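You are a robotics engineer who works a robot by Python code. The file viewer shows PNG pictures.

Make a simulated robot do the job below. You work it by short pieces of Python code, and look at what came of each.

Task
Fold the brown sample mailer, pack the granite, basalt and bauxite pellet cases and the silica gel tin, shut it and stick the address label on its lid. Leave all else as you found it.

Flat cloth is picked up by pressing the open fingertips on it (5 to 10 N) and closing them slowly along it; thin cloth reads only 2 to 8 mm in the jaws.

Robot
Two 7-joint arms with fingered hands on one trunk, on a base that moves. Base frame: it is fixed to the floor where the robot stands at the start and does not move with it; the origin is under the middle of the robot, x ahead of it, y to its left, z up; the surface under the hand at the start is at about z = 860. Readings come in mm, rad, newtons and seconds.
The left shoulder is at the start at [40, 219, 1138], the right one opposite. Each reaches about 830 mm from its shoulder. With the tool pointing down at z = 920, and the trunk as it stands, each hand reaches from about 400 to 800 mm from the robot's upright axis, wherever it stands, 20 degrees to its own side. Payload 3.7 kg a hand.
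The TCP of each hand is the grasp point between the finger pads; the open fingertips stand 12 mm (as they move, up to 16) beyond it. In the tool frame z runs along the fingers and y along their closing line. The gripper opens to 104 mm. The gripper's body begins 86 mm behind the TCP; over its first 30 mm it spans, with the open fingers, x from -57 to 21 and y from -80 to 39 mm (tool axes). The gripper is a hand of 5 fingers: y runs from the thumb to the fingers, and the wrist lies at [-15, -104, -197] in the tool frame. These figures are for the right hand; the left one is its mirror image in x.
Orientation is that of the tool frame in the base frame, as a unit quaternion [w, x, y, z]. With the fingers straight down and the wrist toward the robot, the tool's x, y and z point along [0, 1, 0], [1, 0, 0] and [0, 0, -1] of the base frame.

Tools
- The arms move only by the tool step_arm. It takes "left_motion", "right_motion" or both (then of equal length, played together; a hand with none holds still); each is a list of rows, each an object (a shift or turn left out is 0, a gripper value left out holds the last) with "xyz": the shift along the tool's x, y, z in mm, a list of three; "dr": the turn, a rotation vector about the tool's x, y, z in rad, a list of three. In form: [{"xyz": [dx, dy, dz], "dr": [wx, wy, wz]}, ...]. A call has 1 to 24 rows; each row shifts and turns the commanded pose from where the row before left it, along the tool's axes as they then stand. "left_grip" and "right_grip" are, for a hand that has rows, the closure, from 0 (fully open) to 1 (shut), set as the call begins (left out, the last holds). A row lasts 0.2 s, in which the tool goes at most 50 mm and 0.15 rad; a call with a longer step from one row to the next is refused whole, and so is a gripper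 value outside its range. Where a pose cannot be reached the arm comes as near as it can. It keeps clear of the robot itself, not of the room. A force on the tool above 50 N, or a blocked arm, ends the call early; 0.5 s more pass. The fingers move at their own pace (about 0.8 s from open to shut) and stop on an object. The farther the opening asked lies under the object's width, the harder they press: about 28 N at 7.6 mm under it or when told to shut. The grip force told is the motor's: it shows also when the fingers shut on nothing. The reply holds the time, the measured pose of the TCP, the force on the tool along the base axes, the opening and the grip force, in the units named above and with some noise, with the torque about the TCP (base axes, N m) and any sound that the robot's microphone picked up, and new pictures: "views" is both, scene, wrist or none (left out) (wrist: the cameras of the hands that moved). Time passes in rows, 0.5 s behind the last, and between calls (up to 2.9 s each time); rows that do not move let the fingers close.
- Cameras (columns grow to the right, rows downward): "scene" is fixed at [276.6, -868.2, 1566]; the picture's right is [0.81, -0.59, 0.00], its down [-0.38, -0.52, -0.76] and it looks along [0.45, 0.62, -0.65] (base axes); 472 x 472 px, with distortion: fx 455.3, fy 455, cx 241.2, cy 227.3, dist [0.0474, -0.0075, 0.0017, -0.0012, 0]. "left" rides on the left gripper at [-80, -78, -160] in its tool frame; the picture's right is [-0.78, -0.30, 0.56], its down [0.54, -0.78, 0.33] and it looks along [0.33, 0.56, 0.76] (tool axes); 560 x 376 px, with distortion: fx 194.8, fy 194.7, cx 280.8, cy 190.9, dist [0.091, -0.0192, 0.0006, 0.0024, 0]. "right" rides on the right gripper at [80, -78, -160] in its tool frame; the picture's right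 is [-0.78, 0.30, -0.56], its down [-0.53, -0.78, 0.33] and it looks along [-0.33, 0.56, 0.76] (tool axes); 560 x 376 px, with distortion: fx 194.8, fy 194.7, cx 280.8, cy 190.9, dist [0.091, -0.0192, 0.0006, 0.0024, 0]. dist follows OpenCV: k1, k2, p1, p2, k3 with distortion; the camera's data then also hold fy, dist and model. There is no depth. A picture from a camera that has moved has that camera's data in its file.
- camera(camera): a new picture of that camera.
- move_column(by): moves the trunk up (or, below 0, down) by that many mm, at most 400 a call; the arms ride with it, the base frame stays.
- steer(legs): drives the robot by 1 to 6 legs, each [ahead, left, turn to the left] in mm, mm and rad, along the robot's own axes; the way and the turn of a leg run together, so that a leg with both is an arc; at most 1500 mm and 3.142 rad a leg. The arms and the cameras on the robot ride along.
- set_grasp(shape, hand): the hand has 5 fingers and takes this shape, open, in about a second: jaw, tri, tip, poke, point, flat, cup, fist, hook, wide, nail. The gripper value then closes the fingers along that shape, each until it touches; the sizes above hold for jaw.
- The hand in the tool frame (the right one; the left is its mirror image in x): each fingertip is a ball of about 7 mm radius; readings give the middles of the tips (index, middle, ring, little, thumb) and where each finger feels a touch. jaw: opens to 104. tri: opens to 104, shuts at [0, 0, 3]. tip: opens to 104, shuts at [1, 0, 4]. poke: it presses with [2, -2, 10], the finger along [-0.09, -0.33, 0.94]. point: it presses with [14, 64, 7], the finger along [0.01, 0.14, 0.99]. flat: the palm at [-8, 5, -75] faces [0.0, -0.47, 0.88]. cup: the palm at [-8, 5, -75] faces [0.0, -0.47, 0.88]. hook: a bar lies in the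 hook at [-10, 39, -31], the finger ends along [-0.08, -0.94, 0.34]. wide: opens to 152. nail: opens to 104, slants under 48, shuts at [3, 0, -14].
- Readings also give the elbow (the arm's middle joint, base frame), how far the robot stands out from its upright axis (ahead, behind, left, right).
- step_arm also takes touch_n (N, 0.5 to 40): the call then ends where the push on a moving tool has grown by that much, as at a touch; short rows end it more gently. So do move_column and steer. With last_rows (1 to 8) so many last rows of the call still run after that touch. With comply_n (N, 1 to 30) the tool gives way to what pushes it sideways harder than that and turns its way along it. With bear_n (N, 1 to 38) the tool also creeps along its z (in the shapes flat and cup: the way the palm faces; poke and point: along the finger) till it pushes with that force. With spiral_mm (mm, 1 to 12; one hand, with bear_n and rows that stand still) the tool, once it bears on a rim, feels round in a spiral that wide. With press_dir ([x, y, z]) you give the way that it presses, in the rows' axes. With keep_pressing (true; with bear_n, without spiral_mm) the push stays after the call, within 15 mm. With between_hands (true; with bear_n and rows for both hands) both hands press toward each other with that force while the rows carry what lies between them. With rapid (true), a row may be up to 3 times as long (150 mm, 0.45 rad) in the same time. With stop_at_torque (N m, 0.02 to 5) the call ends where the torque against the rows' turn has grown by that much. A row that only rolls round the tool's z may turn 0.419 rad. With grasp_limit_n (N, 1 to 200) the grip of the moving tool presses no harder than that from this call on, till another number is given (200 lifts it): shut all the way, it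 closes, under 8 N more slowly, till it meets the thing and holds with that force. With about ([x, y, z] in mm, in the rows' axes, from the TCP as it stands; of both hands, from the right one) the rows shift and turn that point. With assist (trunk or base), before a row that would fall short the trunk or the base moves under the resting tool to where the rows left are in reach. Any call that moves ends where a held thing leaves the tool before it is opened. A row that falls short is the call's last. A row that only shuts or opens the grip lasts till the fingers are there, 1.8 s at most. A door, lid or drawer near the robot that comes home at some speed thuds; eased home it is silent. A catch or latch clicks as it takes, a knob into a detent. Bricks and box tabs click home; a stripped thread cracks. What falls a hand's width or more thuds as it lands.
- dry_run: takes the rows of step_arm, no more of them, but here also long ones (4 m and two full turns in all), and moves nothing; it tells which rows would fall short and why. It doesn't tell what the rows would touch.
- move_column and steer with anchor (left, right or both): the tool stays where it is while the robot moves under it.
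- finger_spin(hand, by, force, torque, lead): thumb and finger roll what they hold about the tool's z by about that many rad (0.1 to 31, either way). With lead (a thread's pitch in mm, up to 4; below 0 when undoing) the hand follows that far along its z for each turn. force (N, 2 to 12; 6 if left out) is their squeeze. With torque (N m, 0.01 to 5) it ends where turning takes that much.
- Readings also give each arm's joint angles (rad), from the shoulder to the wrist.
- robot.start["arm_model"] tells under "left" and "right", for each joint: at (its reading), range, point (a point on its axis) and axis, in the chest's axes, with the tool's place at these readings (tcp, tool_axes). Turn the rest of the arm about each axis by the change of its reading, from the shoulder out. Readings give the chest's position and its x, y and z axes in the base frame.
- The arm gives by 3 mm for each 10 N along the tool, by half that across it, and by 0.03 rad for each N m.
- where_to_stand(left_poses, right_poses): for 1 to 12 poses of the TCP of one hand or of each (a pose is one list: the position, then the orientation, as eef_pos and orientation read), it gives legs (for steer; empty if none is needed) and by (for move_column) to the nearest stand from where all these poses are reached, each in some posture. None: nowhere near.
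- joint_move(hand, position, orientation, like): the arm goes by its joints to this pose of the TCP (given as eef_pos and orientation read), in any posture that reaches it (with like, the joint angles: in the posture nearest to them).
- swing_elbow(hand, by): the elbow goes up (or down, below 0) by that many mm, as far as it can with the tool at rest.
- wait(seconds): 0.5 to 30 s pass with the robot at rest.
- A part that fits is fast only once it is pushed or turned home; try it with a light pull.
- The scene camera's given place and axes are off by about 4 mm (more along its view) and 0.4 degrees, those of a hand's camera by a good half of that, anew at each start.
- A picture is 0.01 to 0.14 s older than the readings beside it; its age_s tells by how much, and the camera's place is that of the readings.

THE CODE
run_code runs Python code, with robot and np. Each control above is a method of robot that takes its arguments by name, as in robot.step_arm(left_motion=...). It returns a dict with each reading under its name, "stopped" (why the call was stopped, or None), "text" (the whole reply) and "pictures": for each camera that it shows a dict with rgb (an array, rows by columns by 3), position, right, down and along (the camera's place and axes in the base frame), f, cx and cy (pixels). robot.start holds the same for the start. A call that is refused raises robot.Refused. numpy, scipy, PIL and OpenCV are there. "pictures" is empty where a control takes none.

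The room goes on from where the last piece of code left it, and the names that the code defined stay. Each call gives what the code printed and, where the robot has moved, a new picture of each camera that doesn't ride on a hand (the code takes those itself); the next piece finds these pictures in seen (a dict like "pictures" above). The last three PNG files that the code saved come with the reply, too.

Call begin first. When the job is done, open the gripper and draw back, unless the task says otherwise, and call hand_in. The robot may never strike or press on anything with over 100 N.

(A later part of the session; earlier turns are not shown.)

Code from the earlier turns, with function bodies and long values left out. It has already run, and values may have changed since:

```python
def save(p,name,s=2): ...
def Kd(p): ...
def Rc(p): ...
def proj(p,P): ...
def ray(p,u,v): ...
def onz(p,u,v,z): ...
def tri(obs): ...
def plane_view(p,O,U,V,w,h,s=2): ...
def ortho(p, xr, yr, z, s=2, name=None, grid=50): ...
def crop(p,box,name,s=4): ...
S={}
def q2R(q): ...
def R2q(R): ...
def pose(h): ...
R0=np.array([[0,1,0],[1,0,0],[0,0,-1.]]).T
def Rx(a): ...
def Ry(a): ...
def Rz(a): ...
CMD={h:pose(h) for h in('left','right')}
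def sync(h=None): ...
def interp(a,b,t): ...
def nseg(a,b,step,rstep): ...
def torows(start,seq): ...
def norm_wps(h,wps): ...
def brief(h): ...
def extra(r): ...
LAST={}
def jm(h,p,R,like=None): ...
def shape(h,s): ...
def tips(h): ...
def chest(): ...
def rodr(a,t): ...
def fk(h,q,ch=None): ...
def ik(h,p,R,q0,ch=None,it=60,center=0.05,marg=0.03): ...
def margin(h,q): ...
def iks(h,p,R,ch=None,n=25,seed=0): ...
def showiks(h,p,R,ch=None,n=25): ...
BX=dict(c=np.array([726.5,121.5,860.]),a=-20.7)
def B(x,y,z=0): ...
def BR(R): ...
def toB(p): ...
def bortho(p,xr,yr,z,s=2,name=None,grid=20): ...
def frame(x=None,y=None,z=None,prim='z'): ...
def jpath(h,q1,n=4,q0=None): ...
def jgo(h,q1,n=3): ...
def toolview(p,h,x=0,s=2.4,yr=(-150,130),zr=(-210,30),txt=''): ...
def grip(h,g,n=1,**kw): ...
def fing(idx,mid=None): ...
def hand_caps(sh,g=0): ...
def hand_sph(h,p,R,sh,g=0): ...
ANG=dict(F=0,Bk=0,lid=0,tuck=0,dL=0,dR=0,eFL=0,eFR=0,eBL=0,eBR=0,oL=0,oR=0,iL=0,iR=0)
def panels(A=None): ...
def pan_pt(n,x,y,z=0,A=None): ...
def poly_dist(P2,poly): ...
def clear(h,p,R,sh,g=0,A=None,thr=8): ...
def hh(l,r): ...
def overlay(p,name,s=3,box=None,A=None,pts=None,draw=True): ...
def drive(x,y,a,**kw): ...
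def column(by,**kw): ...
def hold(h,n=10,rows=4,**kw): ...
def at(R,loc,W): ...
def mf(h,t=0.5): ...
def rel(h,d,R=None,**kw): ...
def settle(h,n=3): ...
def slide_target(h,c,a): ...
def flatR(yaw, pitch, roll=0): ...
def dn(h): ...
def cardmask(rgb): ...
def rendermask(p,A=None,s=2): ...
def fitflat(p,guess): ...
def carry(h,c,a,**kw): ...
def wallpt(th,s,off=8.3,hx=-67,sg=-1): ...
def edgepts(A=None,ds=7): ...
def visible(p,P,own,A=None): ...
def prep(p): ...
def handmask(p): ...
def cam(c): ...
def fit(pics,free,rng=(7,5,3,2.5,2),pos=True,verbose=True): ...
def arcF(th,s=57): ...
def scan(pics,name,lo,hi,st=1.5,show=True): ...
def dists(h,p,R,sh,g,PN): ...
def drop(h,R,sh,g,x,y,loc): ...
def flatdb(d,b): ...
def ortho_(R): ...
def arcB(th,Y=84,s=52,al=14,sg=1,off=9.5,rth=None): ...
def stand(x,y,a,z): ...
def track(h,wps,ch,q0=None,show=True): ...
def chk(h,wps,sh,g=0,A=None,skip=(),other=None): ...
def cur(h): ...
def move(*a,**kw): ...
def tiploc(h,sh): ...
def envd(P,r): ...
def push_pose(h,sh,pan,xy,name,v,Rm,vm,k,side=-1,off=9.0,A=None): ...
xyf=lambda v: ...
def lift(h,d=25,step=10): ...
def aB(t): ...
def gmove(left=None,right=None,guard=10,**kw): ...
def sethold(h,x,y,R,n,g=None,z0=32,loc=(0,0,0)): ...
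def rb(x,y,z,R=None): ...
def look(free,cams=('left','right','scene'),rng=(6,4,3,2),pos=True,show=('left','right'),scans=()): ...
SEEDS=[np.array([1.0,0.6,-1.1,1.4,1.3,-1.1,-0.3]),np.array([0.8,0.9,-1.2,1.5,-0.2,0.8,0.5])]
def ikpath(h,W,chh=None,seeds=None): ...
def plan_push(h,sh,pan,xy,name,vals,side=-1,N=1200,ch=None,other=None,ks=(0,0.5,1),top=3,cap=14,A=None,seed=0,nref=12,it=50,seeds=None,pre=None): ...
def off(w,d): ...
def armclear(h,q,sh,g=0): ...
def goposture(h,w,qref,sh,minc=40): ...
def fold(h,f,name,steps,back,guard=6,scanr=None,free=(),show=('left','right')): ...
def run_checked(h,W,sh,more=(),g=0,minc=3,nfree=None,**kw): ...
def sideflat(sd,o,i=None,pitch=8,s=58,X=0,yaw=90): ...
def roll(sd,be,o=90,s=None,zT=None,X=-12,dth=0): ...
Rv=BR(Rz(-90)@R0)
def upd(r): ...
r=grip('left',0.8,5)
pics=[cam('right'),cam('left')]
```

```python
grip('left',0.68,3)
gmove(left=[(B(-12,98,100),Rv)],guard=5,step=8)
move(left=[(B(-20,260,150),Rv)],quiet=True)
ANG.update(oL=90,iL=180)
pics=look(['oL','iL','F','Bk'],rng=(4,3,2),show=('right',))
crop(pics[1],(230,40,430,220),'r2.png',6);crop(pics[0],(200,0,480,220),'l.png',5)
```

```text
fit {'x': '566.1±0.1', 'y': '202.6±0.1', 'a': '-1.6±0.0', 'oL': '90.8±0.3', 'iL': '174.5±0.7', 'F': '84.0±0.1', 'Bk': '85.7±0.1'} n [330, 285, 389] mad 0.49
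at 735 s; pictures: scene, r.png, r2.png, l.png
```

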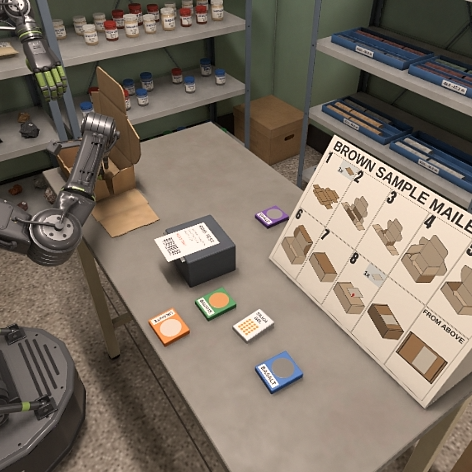

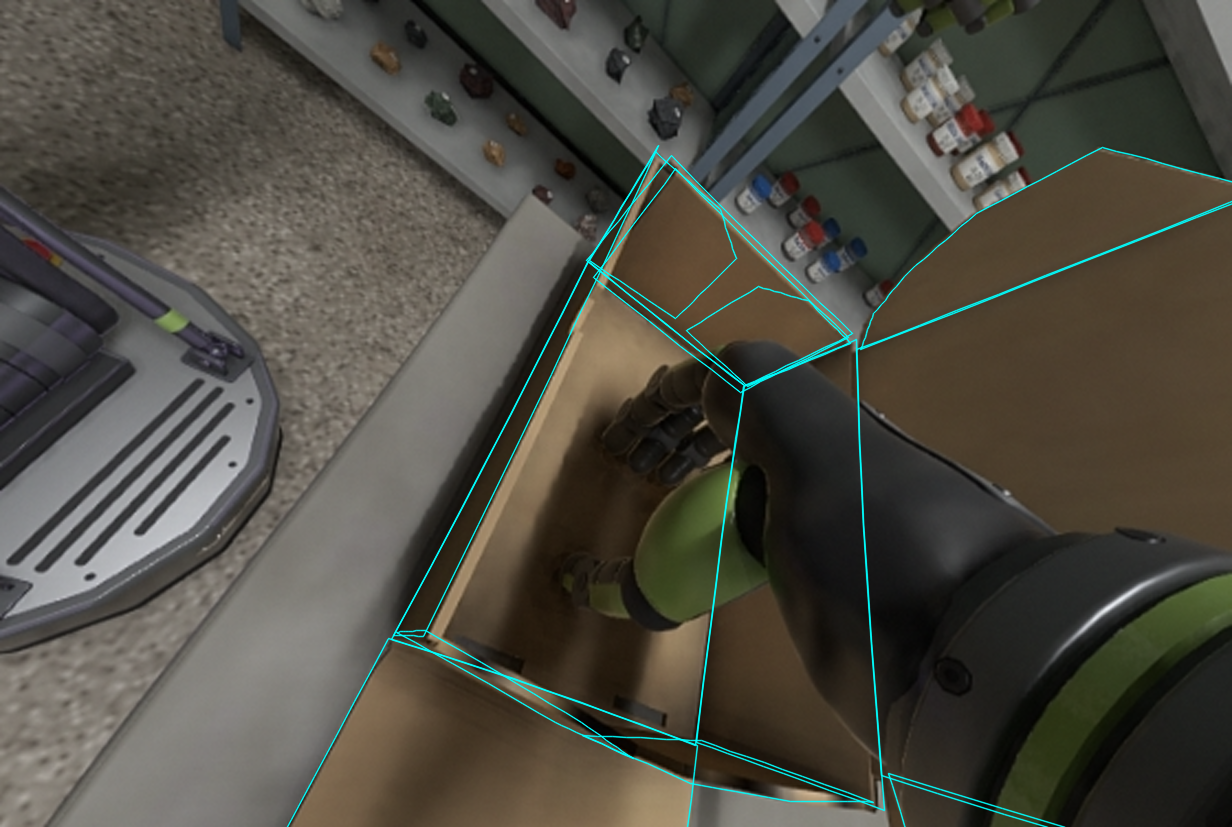

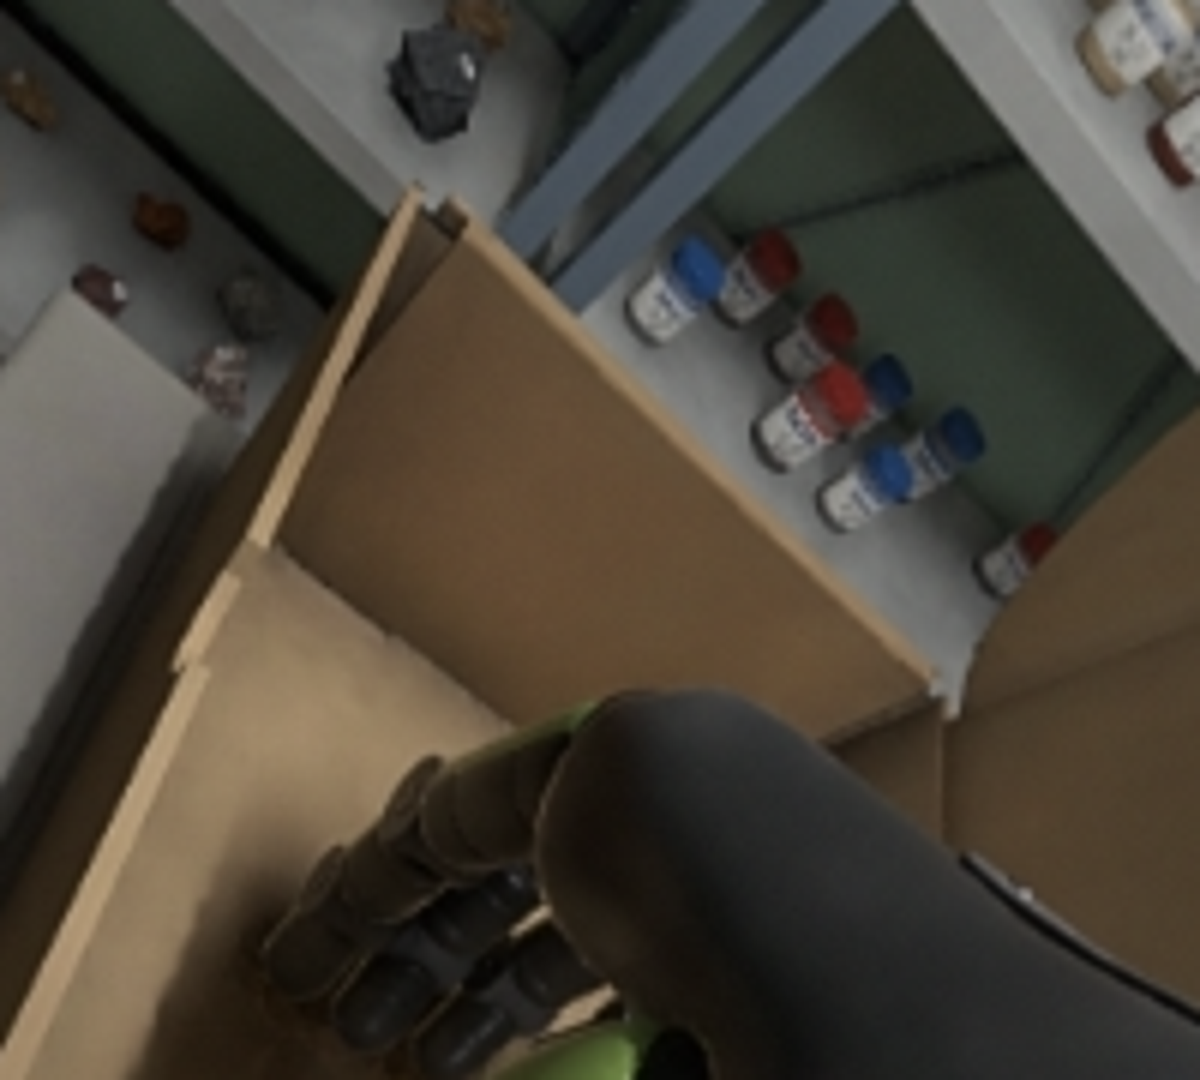

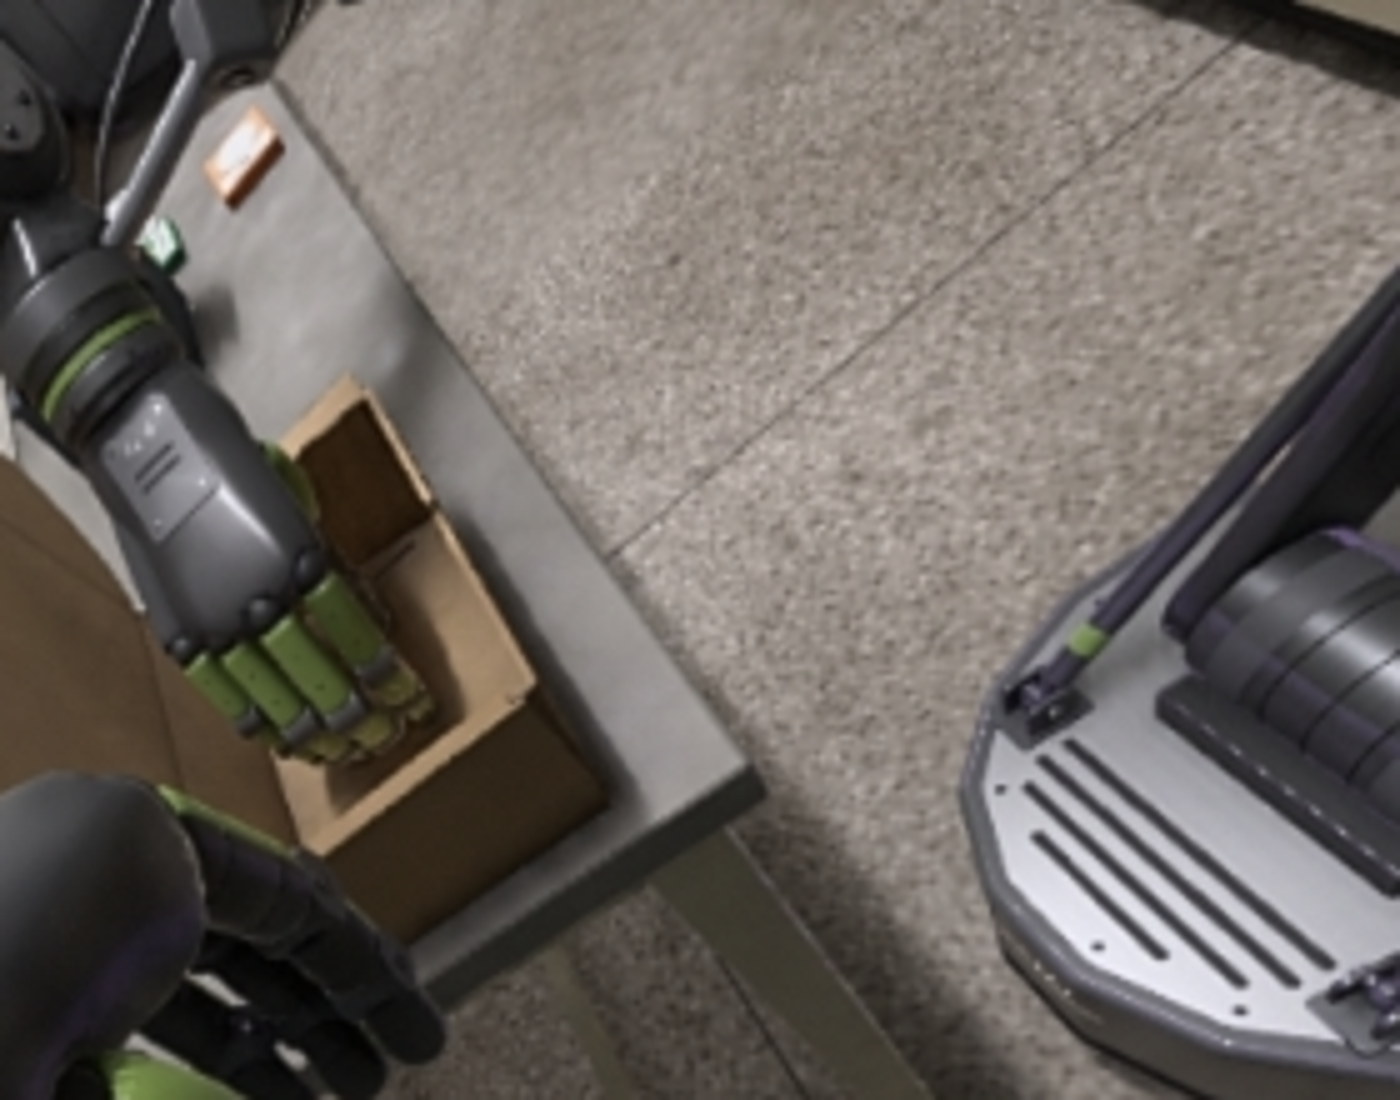

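```python
ANG.update(oL=90,iL=180,F=84.5,Bk=86)
lift('right',30)
W=[(B(-18,-35,115),None),(B(-40,-280,170),BR(Rz(70)@R0)),rb(360,-330,1080,Rz(40)@R0)];assert chk('right',W,'jaw',0.55)>8;move(right=W,quiet=True)
W=[rb(400,330,1060,Rz(-60)@R0)];assert chk('left',W,'jaw',0.68)>8;move(left=W,quiet=True)
drive(150,450,-30);settle('left');settle('right')
Rv=BR(Rz(-90)@R0)
W=[(B(-15,200,150),Rv),(B(-12,100,115),Rv)]
run_checked('left',W,'jaw',[(B(-12,100,42),Rv)],g=0.6,nfree=2,lg=0.6)
pics=look(['F','Bk'],show=('left',));print(S['left_joint angles'])
```

```text
!! off right [  0.8  -0.6 -13. ]
right [(30.3, 'lid', 'palm'), (38.3, 'eFR', 'th2'), (108.2, 'disp', 'th2')]
left [(94.4, 'dL', 'lit0')]
['stops so far: 1, the hardest at 52 N'] None [148.2, 450.5, -0.521] [149.0, 450.6, 1156.5]
left [(40.1, 'dL', 'lit1'), (33.1, 'iL', 'mid2')]
left hand would fall short: row 3 (row 3: joint 3, 7 at its end (1 is at the shoulder); short by 25.0 mm and 0.017 rad; another posture of the arm reaches the last pose; with assist the robot looks for a place from which the rows are in reach)
left fingertips at the last pose, as now bent (base frame): [[550.0, 278.0, 901.0], [567.0, 278.0, 900.0], [584.0, 277.0, 904.0], [599.0, 275.0, 916.0], [558.0, 327.0, 901.0]]
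Traceback (most recent call last):
  File "code86", line 9, in <module>
    run_checked('left',W,'jaw',[(B(-12,100,42),Rv)],g=0.6,nfree=2,lg=0.6)
    ~~~~~~~~~~~^^^^^^^^^^^^^^^^^^^^^^^^^^^^^^^^^^^^^^^^^^^^^^^^^^^^^^^^^^
  File "code75", line 5, in run_checked
    assert c>minc and 'every row' in r['text']
           ^^^^^^^^^^^^^^^^^^^^^^^^^^^^^^^^^^^
AssertionError
at 749 s; pictures: scene
```

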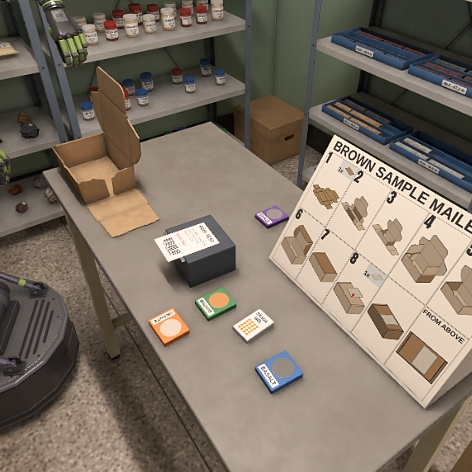

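```python
print(BX, ANG)
for h in ('left','right'):
    print(h, pose(h)[0].round(1), np.round(S[h]['joints'],2) if h in S and 'joints' in S[h] else None)
print([k for k in S.keys()])
print(SEEDS)
```

```text
{'c': array([566.15, 202.62, 861.8 ]), 'a': -1.6392793136041475} {'F': 84.5, 'Bk': 86, 'lid': 0, 'tuck': 0, 'dL': 0, 'dR': 0, 'eFL': 90, 'eFR': 81, 'eBL': 90, 'eBR': 80, 'oL': 90, 'oR': 0, 'iL': 180, 'iR': 0}
left [ 655.2  534.4 1059.6] None
right [ 295.6  -16.6 1079.7] None
['stopped', 'time_s', 'left_eef_pos', 'left_orientation', 'left_wrist_force', 'left_wrist_torque', 'left_finger_gap', 'left_grasp_force', 'left_shape', 'left_fingertips', 'left_joint angles', 'left_elbow', 'right_eef_pos', 'right_orientation', 'right_wrist_force', 'right_wrist_torque', 'right_finger_gap', 'right_grasp_force', 'right_shape', 'right_fingertips', 'right_joint angles', 'right_elbow', 'trunk travel left (down, up)', 'robot x, y, heading', 'stands out', 'chest position', 'chest axes', 'arm_model', 'left_mean force', 'right_mean force', 'right hand out of reach, approached as far as the arm can', "right joints allow a turn about the tool's z of", "left joints allow a turn about the tool's z of", 'left_touch', 'stopped in row 9 (left hand)', 'left_still pressing with', 'right_touch', 'stopped in row 9 (right hand)', 'stopped in row 10 (left hand)', 'stopped in row 10 (right hand)', 'right_still pressing with', 'left hand out of reach, approached as far as the arm can', 'stops so far', 'stopped in row 4 (left hand)', 'stopped in row 3 (left hand)', 'stopped in row 8 (right hand)']
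[array([ 1. ,  0.6, -1.1,  1.4,  1.3, -1.1, -0.3]), array([ 0.8,  0.9, -1.2,  1.5, -0.2,  0.8,  0.5])]
at 749 s; pictures: none, as the robot has not moved
```

```python
print(np.round(S['left_joint angles'],2), np.round(S['right_joint angles'],2))
p=cam('scene'); save(p,'s.png') if False else None
```

```text
[ 2.37  1.41 -2.12  1.88 -1.02  1.23  2.52] [ 0.78  1.68 -0.38  2.12  1.96 -1.23 -0.17]
at 749 s; pictures: none, as the robot has not moved
```

```python
p=cam('scene'); crop(p,(0,0,472,472),'s.png',2)
p=cam('left'); crop(p,(0,0,560,376),'l.png',2)
```

```text
at 749 s; pictures: s.png, l.png
```

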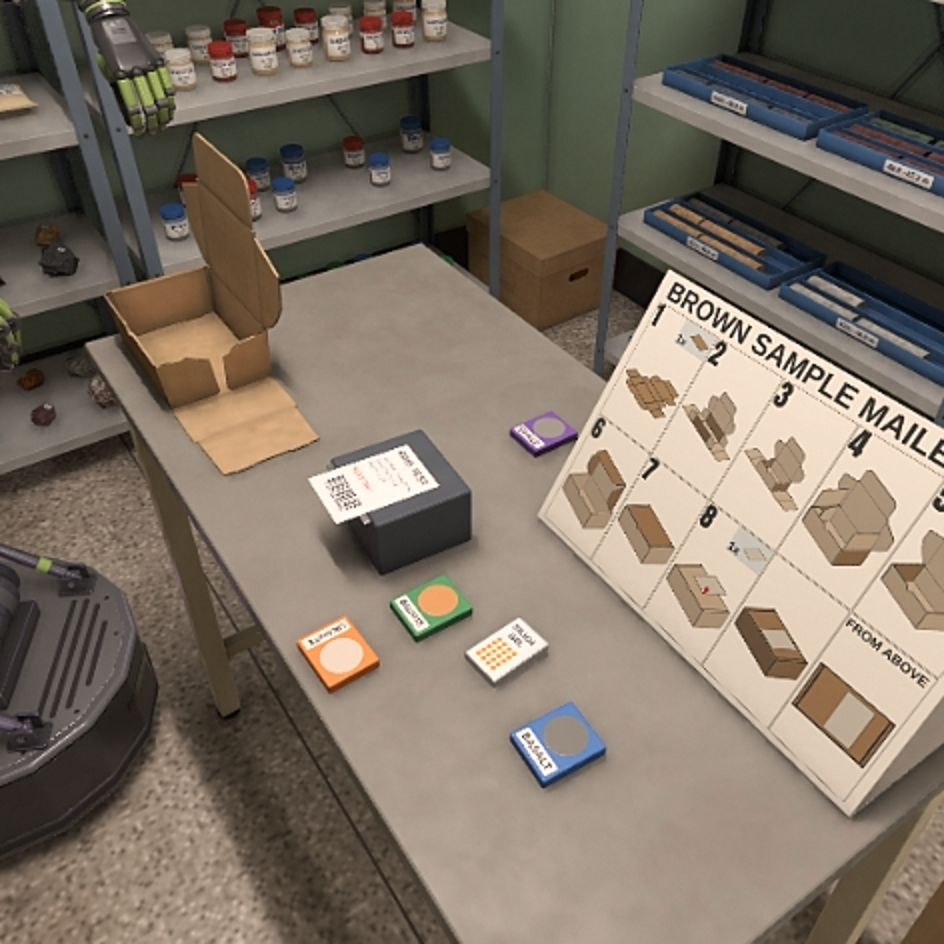

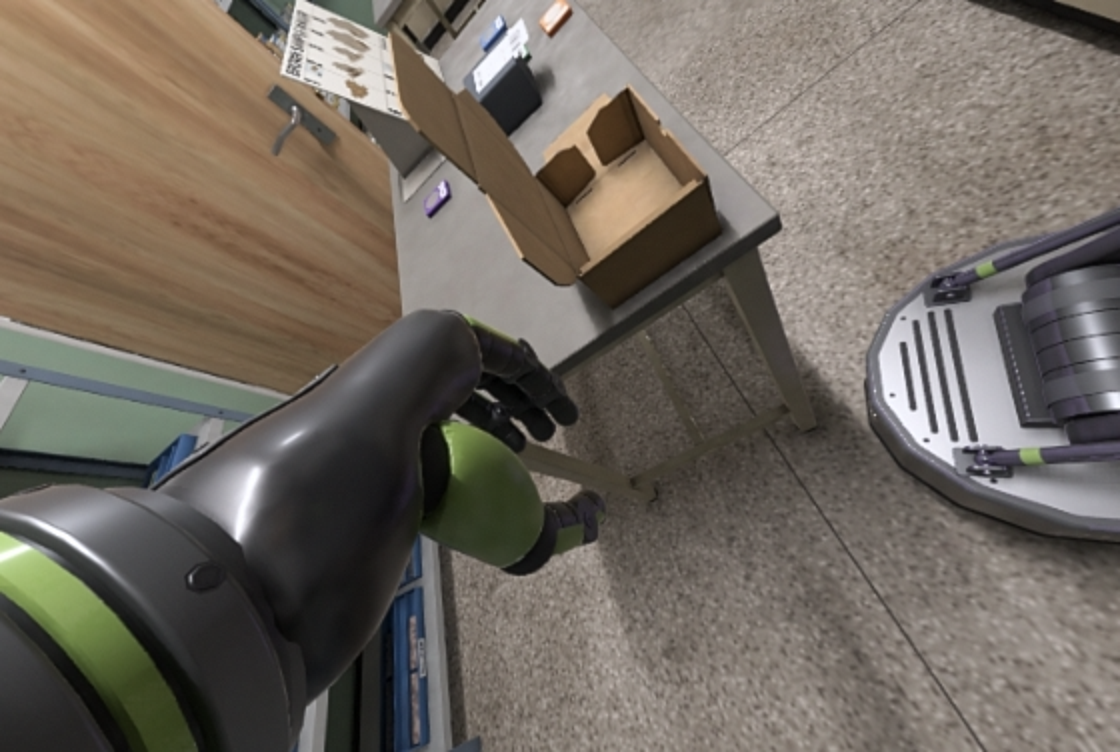

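```python
Rv=BR(Rz(-90)@R0)
w_up=(B(-12,100,130),Rv); w_p=(B(-12,100,42),Rv)
o=showiks('left',*w_p)
# end pose
c1=np.array([548,200.]);a1=-50
Q=Rz(a1); pe=np.r_[c1,861.8]+Q@np.array([-12,100,42.]); Re=Q@Rz(-90)@R0
print(pe); o=showiks('left',pe,Re)
print(ikpath('left',[w_up,w_p,interp(w_p,(pe,Re),0.5),(pe,Re)]))
```

```text
[ 0.7   0.51 -0.63  2.01  1.04 -1.52 -0.11] m0.49 elbow [531. 654. 948.] wrist [ 575.  407. 1101.]
[-1.12  2.52  0.8   2.01  1.54 -0.36  0.27] m0.04 elbow [ 590.  654. 1259.] wrist [ 575.  407. 1101.]
[ 0.64  0.44 -0.54  2.01 -2.15  1.6   2.97] m0.03 elbow [517. 639. 931.] wrist [ 575.  407. 1101.]
[616.89 273.47 903.8 ]
[ 1.43  0.52 -1.52  1.29  2.07 -1.29 -1.26] m0.72 elbow [ 607.  605. 1116.] wrist [ 707.  329. 1101.]
[ 1.21  0.46 -1.12  1.29  1.78 -1.5  -1.18] m0.51 elbow [ 594.  597. 1059.] wrist [ 707.  329. 1101.]
[ 1.81  0.42 -2.18  1.29 -0.48  1.02  1.6 ] m0.38 elbow [ 601.  580. 1212.] wrist [ 707.  329. 1101.]
[ 1.05  0.36 -0.8   1.29 -1.61  1.69  1.98] m0.32 elbow [ 574.  576. 1015.] wrist [ 707.  329. 1101.]
[ 0.95  0.25 -0.56  1.29  1.33 -1.85 -1.18] m0.16 elbow [553. 552. 988.] wrist [ 707.  329. 1101.]
(np.float64(0.4896040488516231), [array([ 1.24,  0.73, -1.04,  2.02,  1.4 , -1.31,  0.12]), array([ 1.07,  0.76, -1.14,  2.01,  1.23, -1.14,  0.06]), array([ 1.13,  0.66, -1.13,  1.69,  1.6 , -1.22, -0.61]), array([ 1.21,  0.47, -1.13,  1.29,  1.78, -1.49, -1.18])])
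at 749 s; pictures: none, as the robot has not moved
```

```python
w=rb(420,300,1060,Rz(-60)@R0)
q,ep,er=ik('left',*w,SEEDS[0]); print(q,ep,er, w[0])
q0=np.array(S['left_joint angles'])
for t in np.linspace(0,1,9):
    a,A,pts,_=fk('left',q0+(q-q0)*t); print(a.round(), pts[3].round(), round(armclear('left',q0+(q-q0)*t,'jaw')))
```

```text
[ 1.2   1.25 -0.77  1.85  1.88 -1.45 -0.44] 0.016994133550755734 6.940346539930345e-05 [ 661.8   501.64 1060.  ]
[ 656.  536. 1059.] [ 492.  866. 1195.] 114
[ 654.  449. 1132.] [ 499.  860. 1193.] 104
[ 678.  402. 1220.] [ 507.  854. 1190.] 147
[ 730.  398. 1283.] [ 514.  848. 1184.] 186
[ 791.  419. 1291.] [ 521.  842. 1177.] 227
[ 828.  445. 1241.] [ 526.  837. 1167.] 231
[ 816.  463. 1162.] [ 531.  832. 1155.] 210
[ 752.  478. 1092.] [ 533.  829. 1142.] 145
[ 662.  502. 1060.] [ 534.  827. 1127.] 81
at 749 s; pictures: none, as the robot has not moved
```

```python
goposture('left',w,SEEDS[0],'jaw')
g0=0.6
W=[(B(-12,130,170),Rv),(B(-12,100,110),Rv)]
c=chk('left',W+[w_p],'jaw',g0); r=move(left=W+[w_p],dry=True)
```

```text
joint path clearance [114, 102, 122, 161, 195, 227, 233, 224, 197, 124, 81] [ 1.2   1.25 -0.77  1.85  1.88 -1.45 -0.44]
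['stops so far: 1, the hardest at 52 N'] L p=[ 660.8  501.9 1060. ] err=[0. 0. 0.] rerr=0.0 F=[0.7, 0.0, 0.1] gap=35.2 gf=0.1 [1.22, 1.267, -0.789, 1.854, 1.888, -1.449, -0.449]
left [(17.5, 'dL', 'lit2'), (30.6, 'iL', 'mid2'), (11.9, 'iL', 'lit2')]
every row is in reach
left fingertips at the last pose, as now bent (base frame): [[551.0, 279.0, 901.0], [568.0, 279.0, 900.0], [585.0, 277.0, 904.0], [600.0, 276.0, 916.0], [558.0, 328.0, 901.0]]
at 756 s; pictures: scene
```

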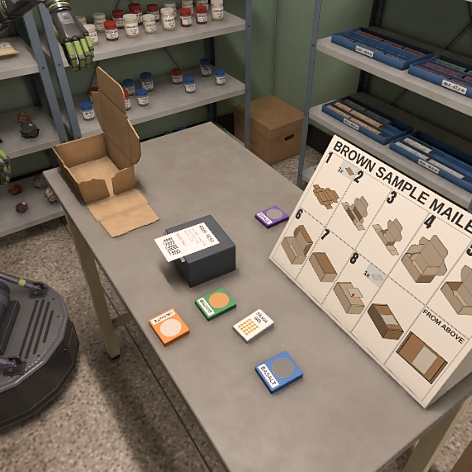

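```python
move(left=W,step=25,lg=0.6,quiet=True); settle('left',2)
pics=look([],show=('left',))
Rv=BR(Rz(-90)@R0)
gmove(left=[(B(-12,100,80),Rv),(B(-12,100,42),Rv)],guard=4)
print(brief('left'), toB(tips('left')).round())
```

```text
fit {'x': '566.1±0.1', 'y': '202.3±0.1', 'a': '-1.2±0.1'} n [359, 492, 677] mad 0.46
L p=[557.7 302.2 904.1] err=[ 1.4 -0.3  0.3] rerr=0.2 F=[-0.3, -0.4, -0.1] gap=42.0 gf=0.0 [[-16.  71.  39.]
 [  0.  72.  38.]
 [ 18.  72.  42.]
 [ 32.  69.  54.]
 [-10. 127.  39.]]
at 762 s; pictures: scene, l.png
```

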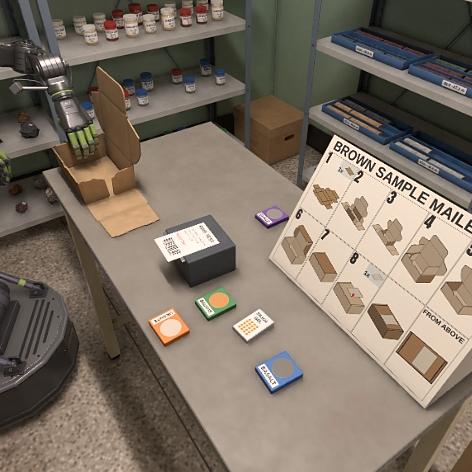

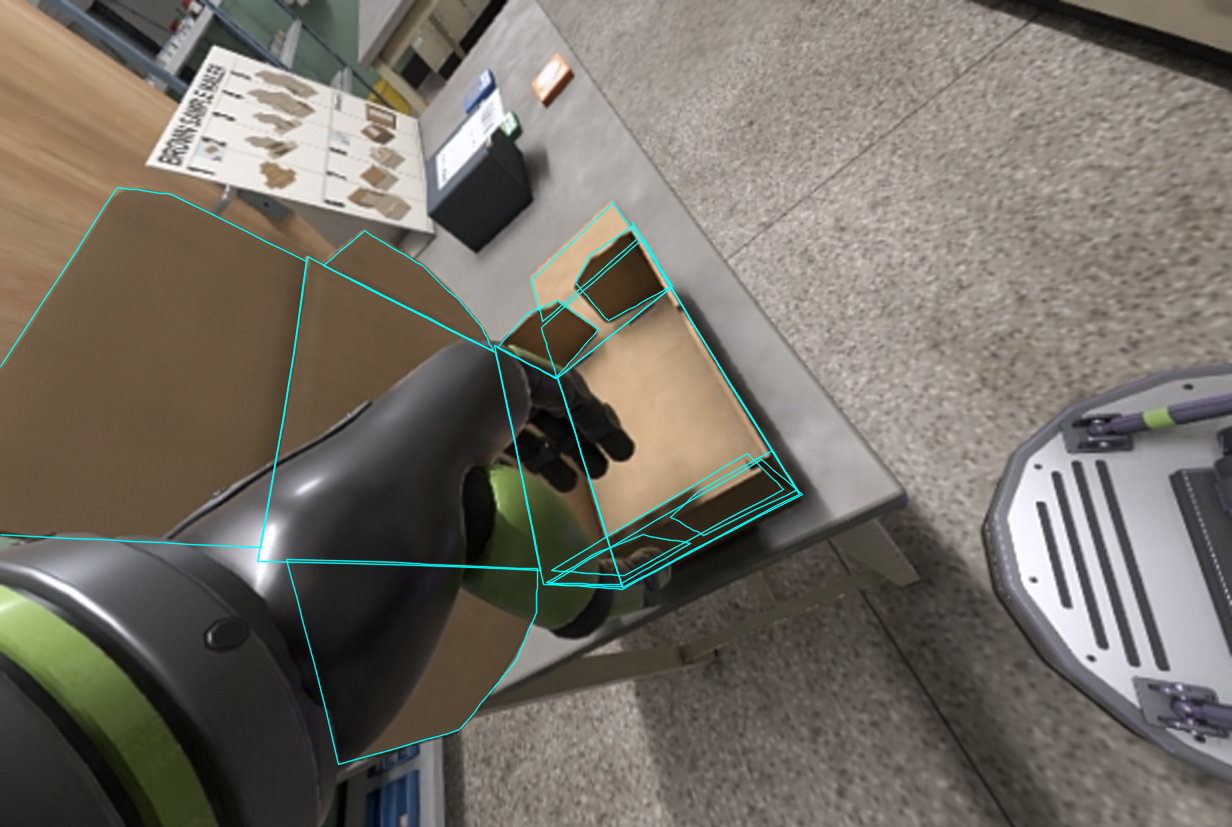

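```python
r=grip('left',1,4,grasp_limit_n=14); print(brief('left'), r.get('left_touch'))
pics=look([],show=())
print(mf('left'))
carry('left',(556,200),-25,step=8,rstep=0.05)
pics=look([],show=())
```

```text
SOUND: heard: click, click
L p=[557.7 302.2 904.2] err=[ 1.4 -0.3  0.4] rerr=0.5 F=[-0.3, 0.4, -0.4] gap=3.2 gf=14.3 [[-5.4, 2.1, 3.9], [10.0, 0.8, 3.4], [27.2, 0.1, 0.3], [41.9, -2.3, -11.9], [0.4, -6.7, 2.5]]
fit {'x': '576.2±0.1', 'y': '202.4±0.2', 'a': '3.7±0.1'} n [260, 448, 655] mad 0.44
(array([-0.06, -0.49,  0.19]), [[-6.7, 3.2, 4.5], [9.8, 0.5, 4.5], [26.4, -1.1, 0.4], None, [-0.7, -7.0, 3.1]])
  > left_touch: [[-7.2, 3.3, 3.9], [10.0, 1.1, 3.5], [25.8, -1.8, 0.0], -, [-1.0, -6.2, 3.0]] | left joints allow a turn about the tool's z of: [2.443, -3.316] | stops so far: 1, the hardest at 52 N
L p=[588.  294.2 905.4] err=[ 1.4 -3.2  1.6] rerr=0.3 F=[-0.3, -0.6, 0.4] gap=3.0 gf=14.4
fit {'x': '564.1±0.1', 'y': '200.0±0.2', 'a': '-21.4±0.1'} n [246, 494, 555] mad 0.47
at 768 s; pictures: scene
```

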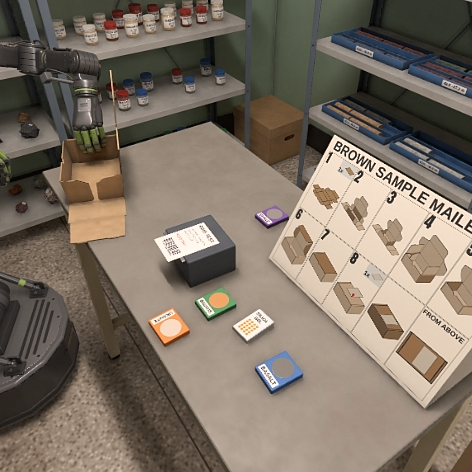

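```python
carry('left',(547,198),-51,step=8,rstep=0.05)
pics=look([],show=('left','scene'))
print(mf('left'))
```

```text
> left_touch: [[-6.0, 2.8, 3.9], [9.8, 0.9, 2.8], [26.2, -2.1, -0.9], -, [-0.2, -6.8, 3.4]] | left joints allow a turn about the tool's z of: [1.745, -4.014] | stops so far: 1, the hardest at 52 N
L p=[616.2 269.5 905. ] err=[ 1.6 -2.1  1.2] rerr=0.3 F=[-0.1, 0.0, -0.3] gap=2.4 gf=14.1
fit {'x': '550.6±0.1', 'y': '196.9±0.1', 'a': '-50.4±0.1'} n [287, 542, 459] mad 0.48
(array([0.11, 0.  , 0.19]), [[-6.0, 2.4, 3.9], [10.7, 1.5, 2.7], [26.0, -2.4, -1.2], None, [0.0, -7.2, 4.1]])
at 771 s; pictures: scene, l.png, s.png
```

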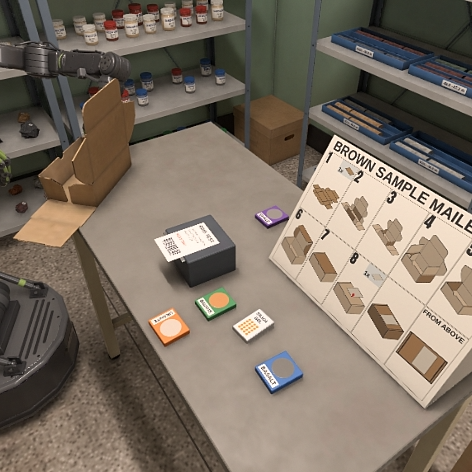

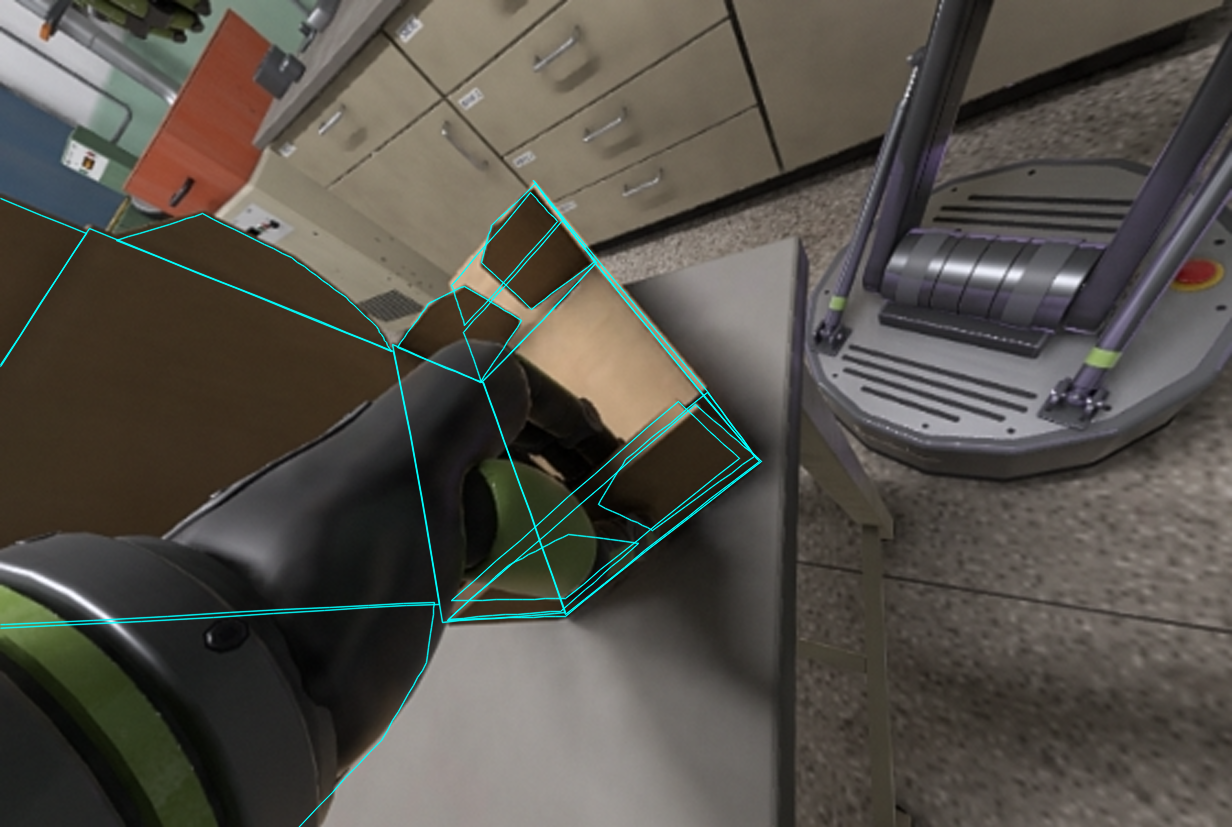

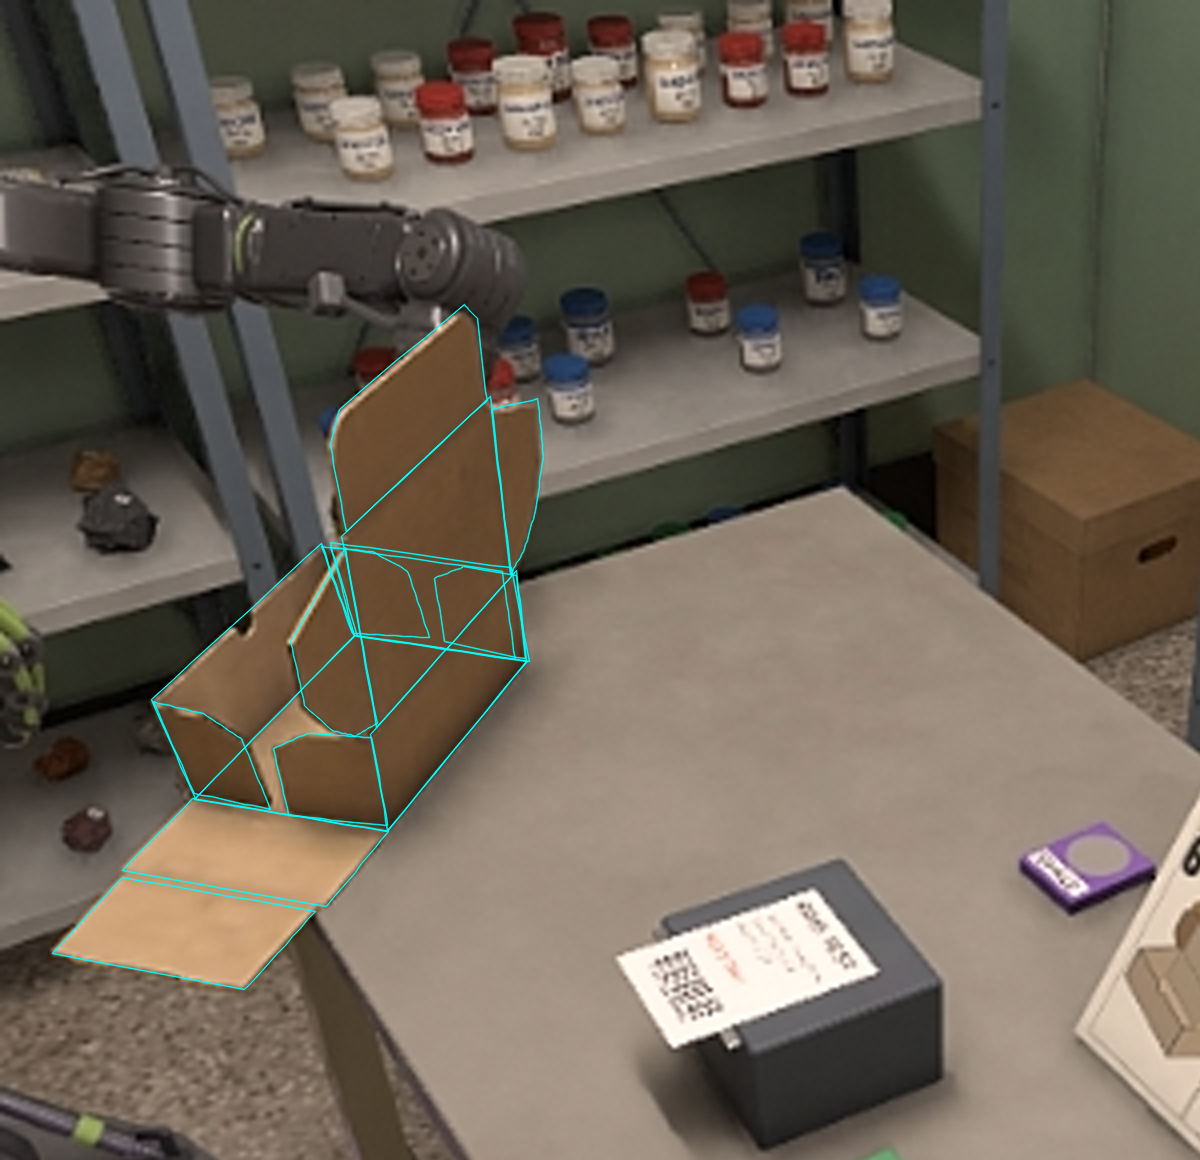

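```python
grip('left',0.65,4,grasp_limit_n=200)
gmove(left=[(CMD['left'][0]+[0,0,75],None)],guard=4)
settle('left',2)
pics=look(['F','Bk','oL','eFR','eBR'],show=())
crop(pics[0],(200,60,420,320),'l.png',4)
crop(pics[1],(0,0,560,376),'r.png',2)
```

```text
fit {'x': '550.9±0.2', 'y': '197.3±0.1', 'a': '-50.4±0.1', 'F': '85.6±0.3', 'Bk': '86.6±0.1', 'oL': '90.7±0.3', 'eFR': '82.4±0.7', 'eBR': '81.3±0.8'} n [302, 590, 498] mad 0.48
at 777 s; pictures: scene, l.png, r.png
```

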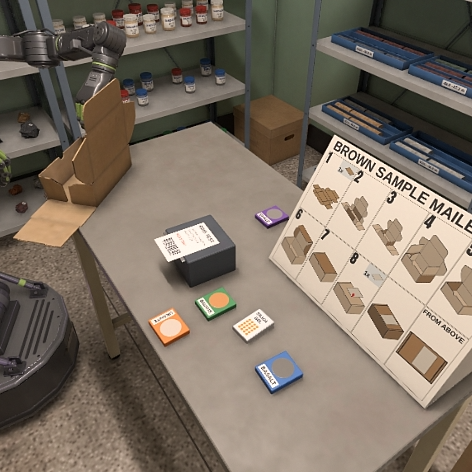

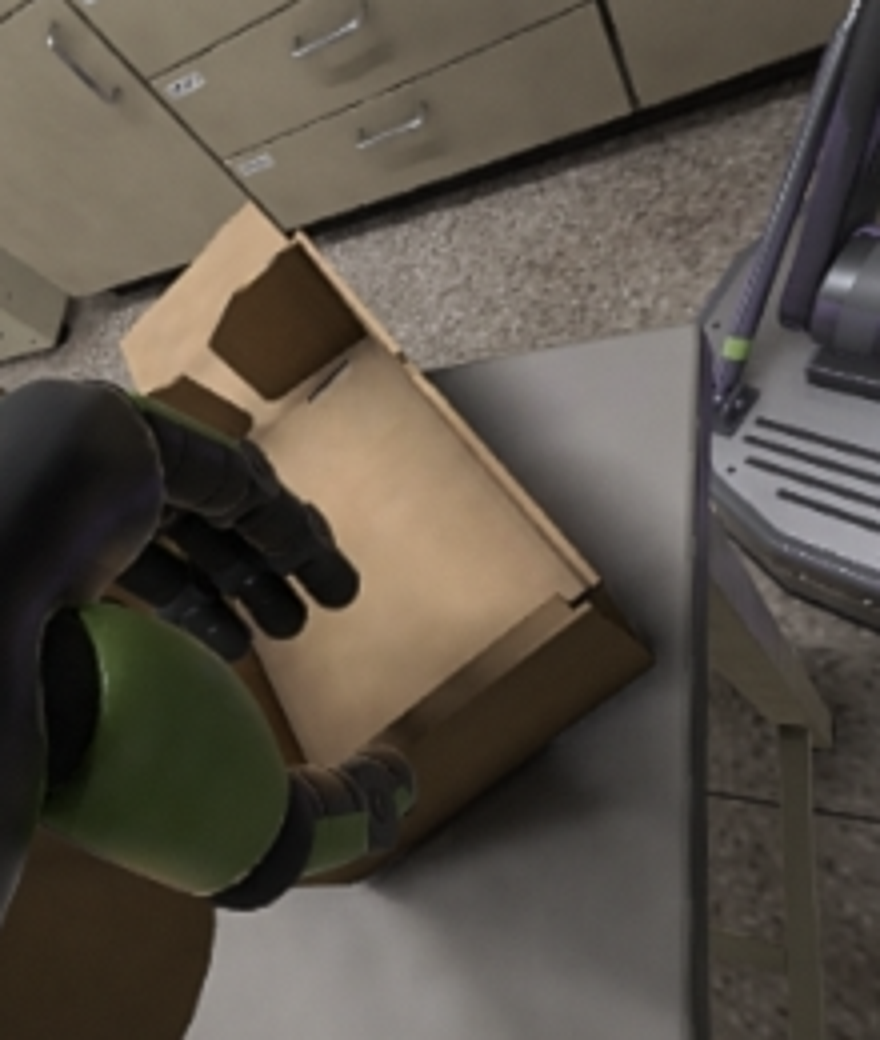

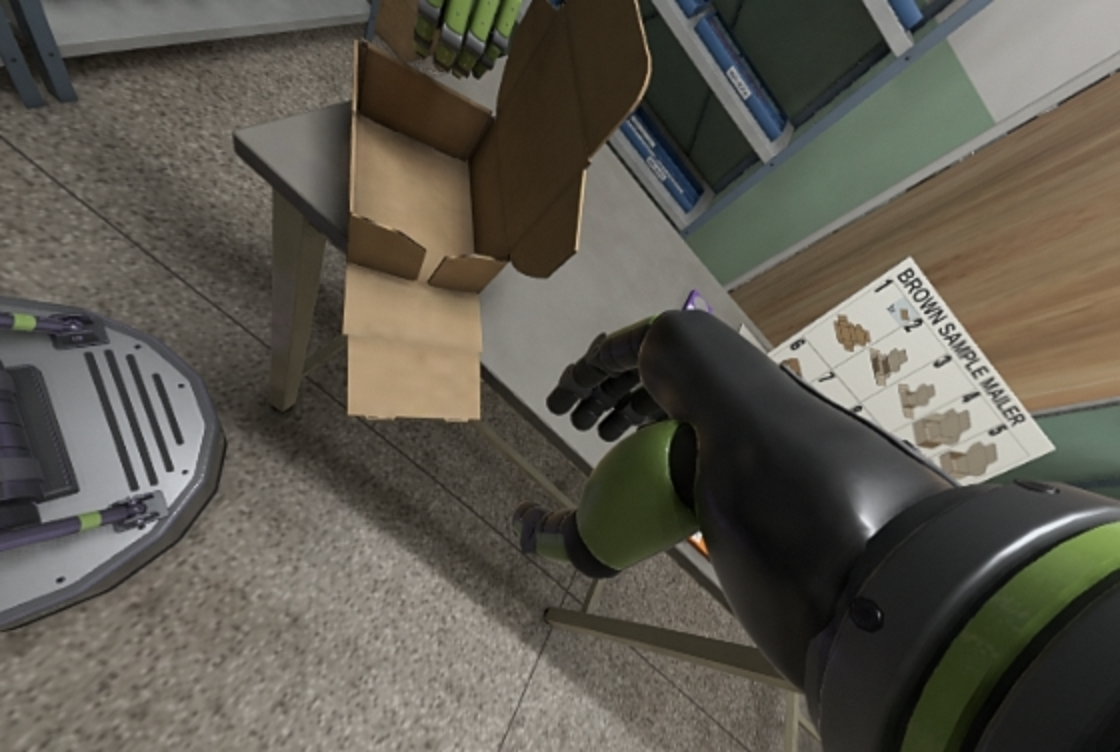

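```python
move(left=[(B(-40,150,170),BR(Rz(-80)@R0))],step=20,quiet=True)
print(S['stands out'])
r=drive(235,572,-50,anchor='left')
print(brief('left'),brief('right'))
Rh=BR(Rz(-88)@R0)@Rx(-0.3)
```

```text
[580.0, 348.0, 468.0, 604.0]
['stops so far: 1, the hardest at 52 N'] None [234.4, 573.4, -0.87] [236.8, 569.8, 1155.3]
L p=[ 639.8  321.6 1033.2] err=[0. 0. 0.] rerr=0.0 F=[-0.2, 0.0, -0.9] gap=35.9 gf=0.1 R p=[ 212.    82.9 1078.6] err=[0. 0. 0.] rerr=0.0 F=[-0.2, -0.6, 0.1] gap=46.8 gf=0.0
at 782 s; pictures: scene
```

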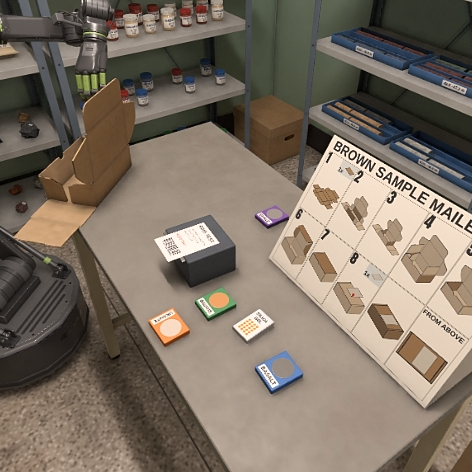

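```python
pics=look(['F','Bk'],show=())
Rh=BR(Rz(-88)@R0)@Rx(-0.3)
hl=(B(-15,35,12),Rh,'jaw',0.55)
print('left hold', clear('left',*hl,thr=15), ikpath('left',[(B(-15,35,130),Rh),hl[:2]],seeds=[np.array(S['left_joint angles'])]))
w0=sideflat(-1,-22,None,-6,58,0,80)
seqA=[(0,-6),(20,0),(35,3),(50,5),(70,8),(80,10),(89,10)]
WA=[sideflat(-1,o,None,pt,58) for o,pt in seqA]
seqB=[(89,0,12,8),(90,3,13,25),(90,12,16,42),(90,30,22,50),(90,50,28,50),(91,65,34,50),(91,80,40,50),(91,95,46,50),(90,110,52,50),(90,120,55,48)]
WB=[sideflat(-1,*s) for s in seqB]
wa=off(w0,[-135,-20,0])
for w,A in zip([wa,w0]+WA+WB,[{},{}]+[{'oR':o} for o,_ in seqA]+[{'oR':s[0],'iR':s[1]} for s in seqB]):
    P,r,nm=hand_sph('right',*w,'flat',0); t,d=envd(P,r)
    print(w[0].round(), 'table %.1f %s disp %.0f'%(t.min(),nm[t.argmin()],d.min()), {k:v for k,v in clear('right',*w,'flat',0,A).items() if k!='table'}, hh(hl,(*w,'flat',0)))
sR=[s*np.array([1,1,-1,1,-1,1,-1]) for s in SEEDS]
print(S['right_joint angles'])
for s in SEEDS+[np.array(S['right_joint angles'])]:
    m,qs=ikpath('right',[wa,w0]+WA+WB,seeds=[s]); print(m, qs[0].round(2), qs[-1].round(2), len(qs))
```

```text
fit {'x': '550.9±0.2', 'y': '195.9±0.2', 'a': '-50.3±0.1', 'F': '82.5±0.2', 'Bk': '86.8±0.1'} n [407, 532, 509] mad 0.42
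left hold {'base': ('mid2', -0.8), 'eFL': ('th0', 14.5), 'iL': ('th0', 10.3), 'table': ('mid2', 1.2)} (np.float64(0.6432510161391651), [array([ 1.31,  0.51, -1.08,  1.59,  1.67, -1.36, -0.53]), array([ 1.1 ,  0.51, -1.15,  1.55,  1.54, -1.2 , -0.67])])
[274. 169. 744.] table 107.0 ring2 disp 357 {} (201, 'idx2', 'mid2')
[375.  78. 744.] table 3.7 ring2 disp 228 {} (145, 'mid1', 'mid2')
[374.  63. 765.] table 5.3 ring2 disp 216 {'oR': ('mid2', 1.5), 'iR': ('mid1', 0.3)} (146, 'mid1', 'mid2')
[367.  57. 792.] table 10.2 lit2 disp 215 {'oR': ('mid2', 1.4), 'iR': ('mid1', 5.7)} (140, 'mid0', 'mid2')
[368.  58. 810.] table 17.7 lit2 disp 215 {'oR': ('mid2', 1.4)} (133, 'mid0', 'mid2')
[372.  62. 826.] table 28.6 lit2 disp 216 {'oR': ('mid2', 1.3)} (123, 'mid0', 'mid2')
[381.  69. 843.] table 42.6 lit2 disp 216 {'oR': ('mid2', 1.2)} (107, 'mid0', 'mid2')
[387.  74. 850.] table 48.0 lit2 disp 216 {'eBR': ('mid2', 6.9), 'oR': ('mid2', 1.2)} (97, 'mid0', 'mid2')
[393.  79. 852.] table 50.3 lit2 disp 216 {'eFR': ('mid2', 5.4), 'eBR': ('mid2', 1.3), 'oR': ('mid2', 1.1)} (89, 'mid0', 'mid2')
[391.  78. 885.] table 82.0 lit2 disp 218 {'iR': ('mid2', 1.2)} (96, 'mid0', 'mid2')
[393.  79. 905.] table 100.3 lit2 disp 221 {'iR': ('mid2', 1.1)} (99, 'mid0', 'mid2')
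[396.  82. 927.] table 117.9 mid2 disp 227 {'iR': ('mid2', 1.1)} (98, 'palm', 'mid2')
[406.  90. 941.] table 122.7 mid2 disp 235 {'iR': ('mid2', 1.0)} (81, 'palm', 'mid2')
[415.  97. 942.] table 113.6 mid2 disp 240 {'iR': ('mid2', 1.0)} (63, 'palm', 'mid2')
[421. 102. 942.] table 102.7 mid2 disp 244 {'iR': ('mid2', 0.9)} (50, 'palm', 'mid2')
[424. 105. 941.] table 90.4 mid2 disp 248 {'iR': ('mid2', 0.9)} (39, 'mid0', 'mid2')
[426. 106. 938.] table 76.9 mid2 disp 252 {'iR': ('mid2', 0.9)} (31, 'mid0', 'mid2')
[425. 105. 937.] table 64.0 mid2 disp 254 {'iR': ('mid2', 0.9)} (28, 'mid0', 'mid2')
[422. 103. 934.] table 56.0 mid2 disp 254 {'iR': ('mid2', 0.9)} (29, 'mid0', 'mid2')
[0.761, 1.681, -0.375, 2.117, 1.957, -1.216, -0.175]
0.232098483601765 [-0.07  0.82 -0.3   1.38  2.39 -1.29 -1.96] [ 1.3   0.7  -1.19  1.6   1.62 -1.49 -0.71] 19
0.39838045447012704 [ 0.43  1.12 -1.25  1.38 -0.09  1.11  0.75] [ 1.58  0.74 -1.59  1.6  -1.31  1.27  2.4 ] 19
0.24191243724417522 [-0.02  0.9  -0.44  1.38  2.51 -1.24 -2.04] [ 1.3   0.7  -1.19  1.6   1.62 -1.49 -0.71] 19
at 782 s; pictures: none, as the robot has not moved
```

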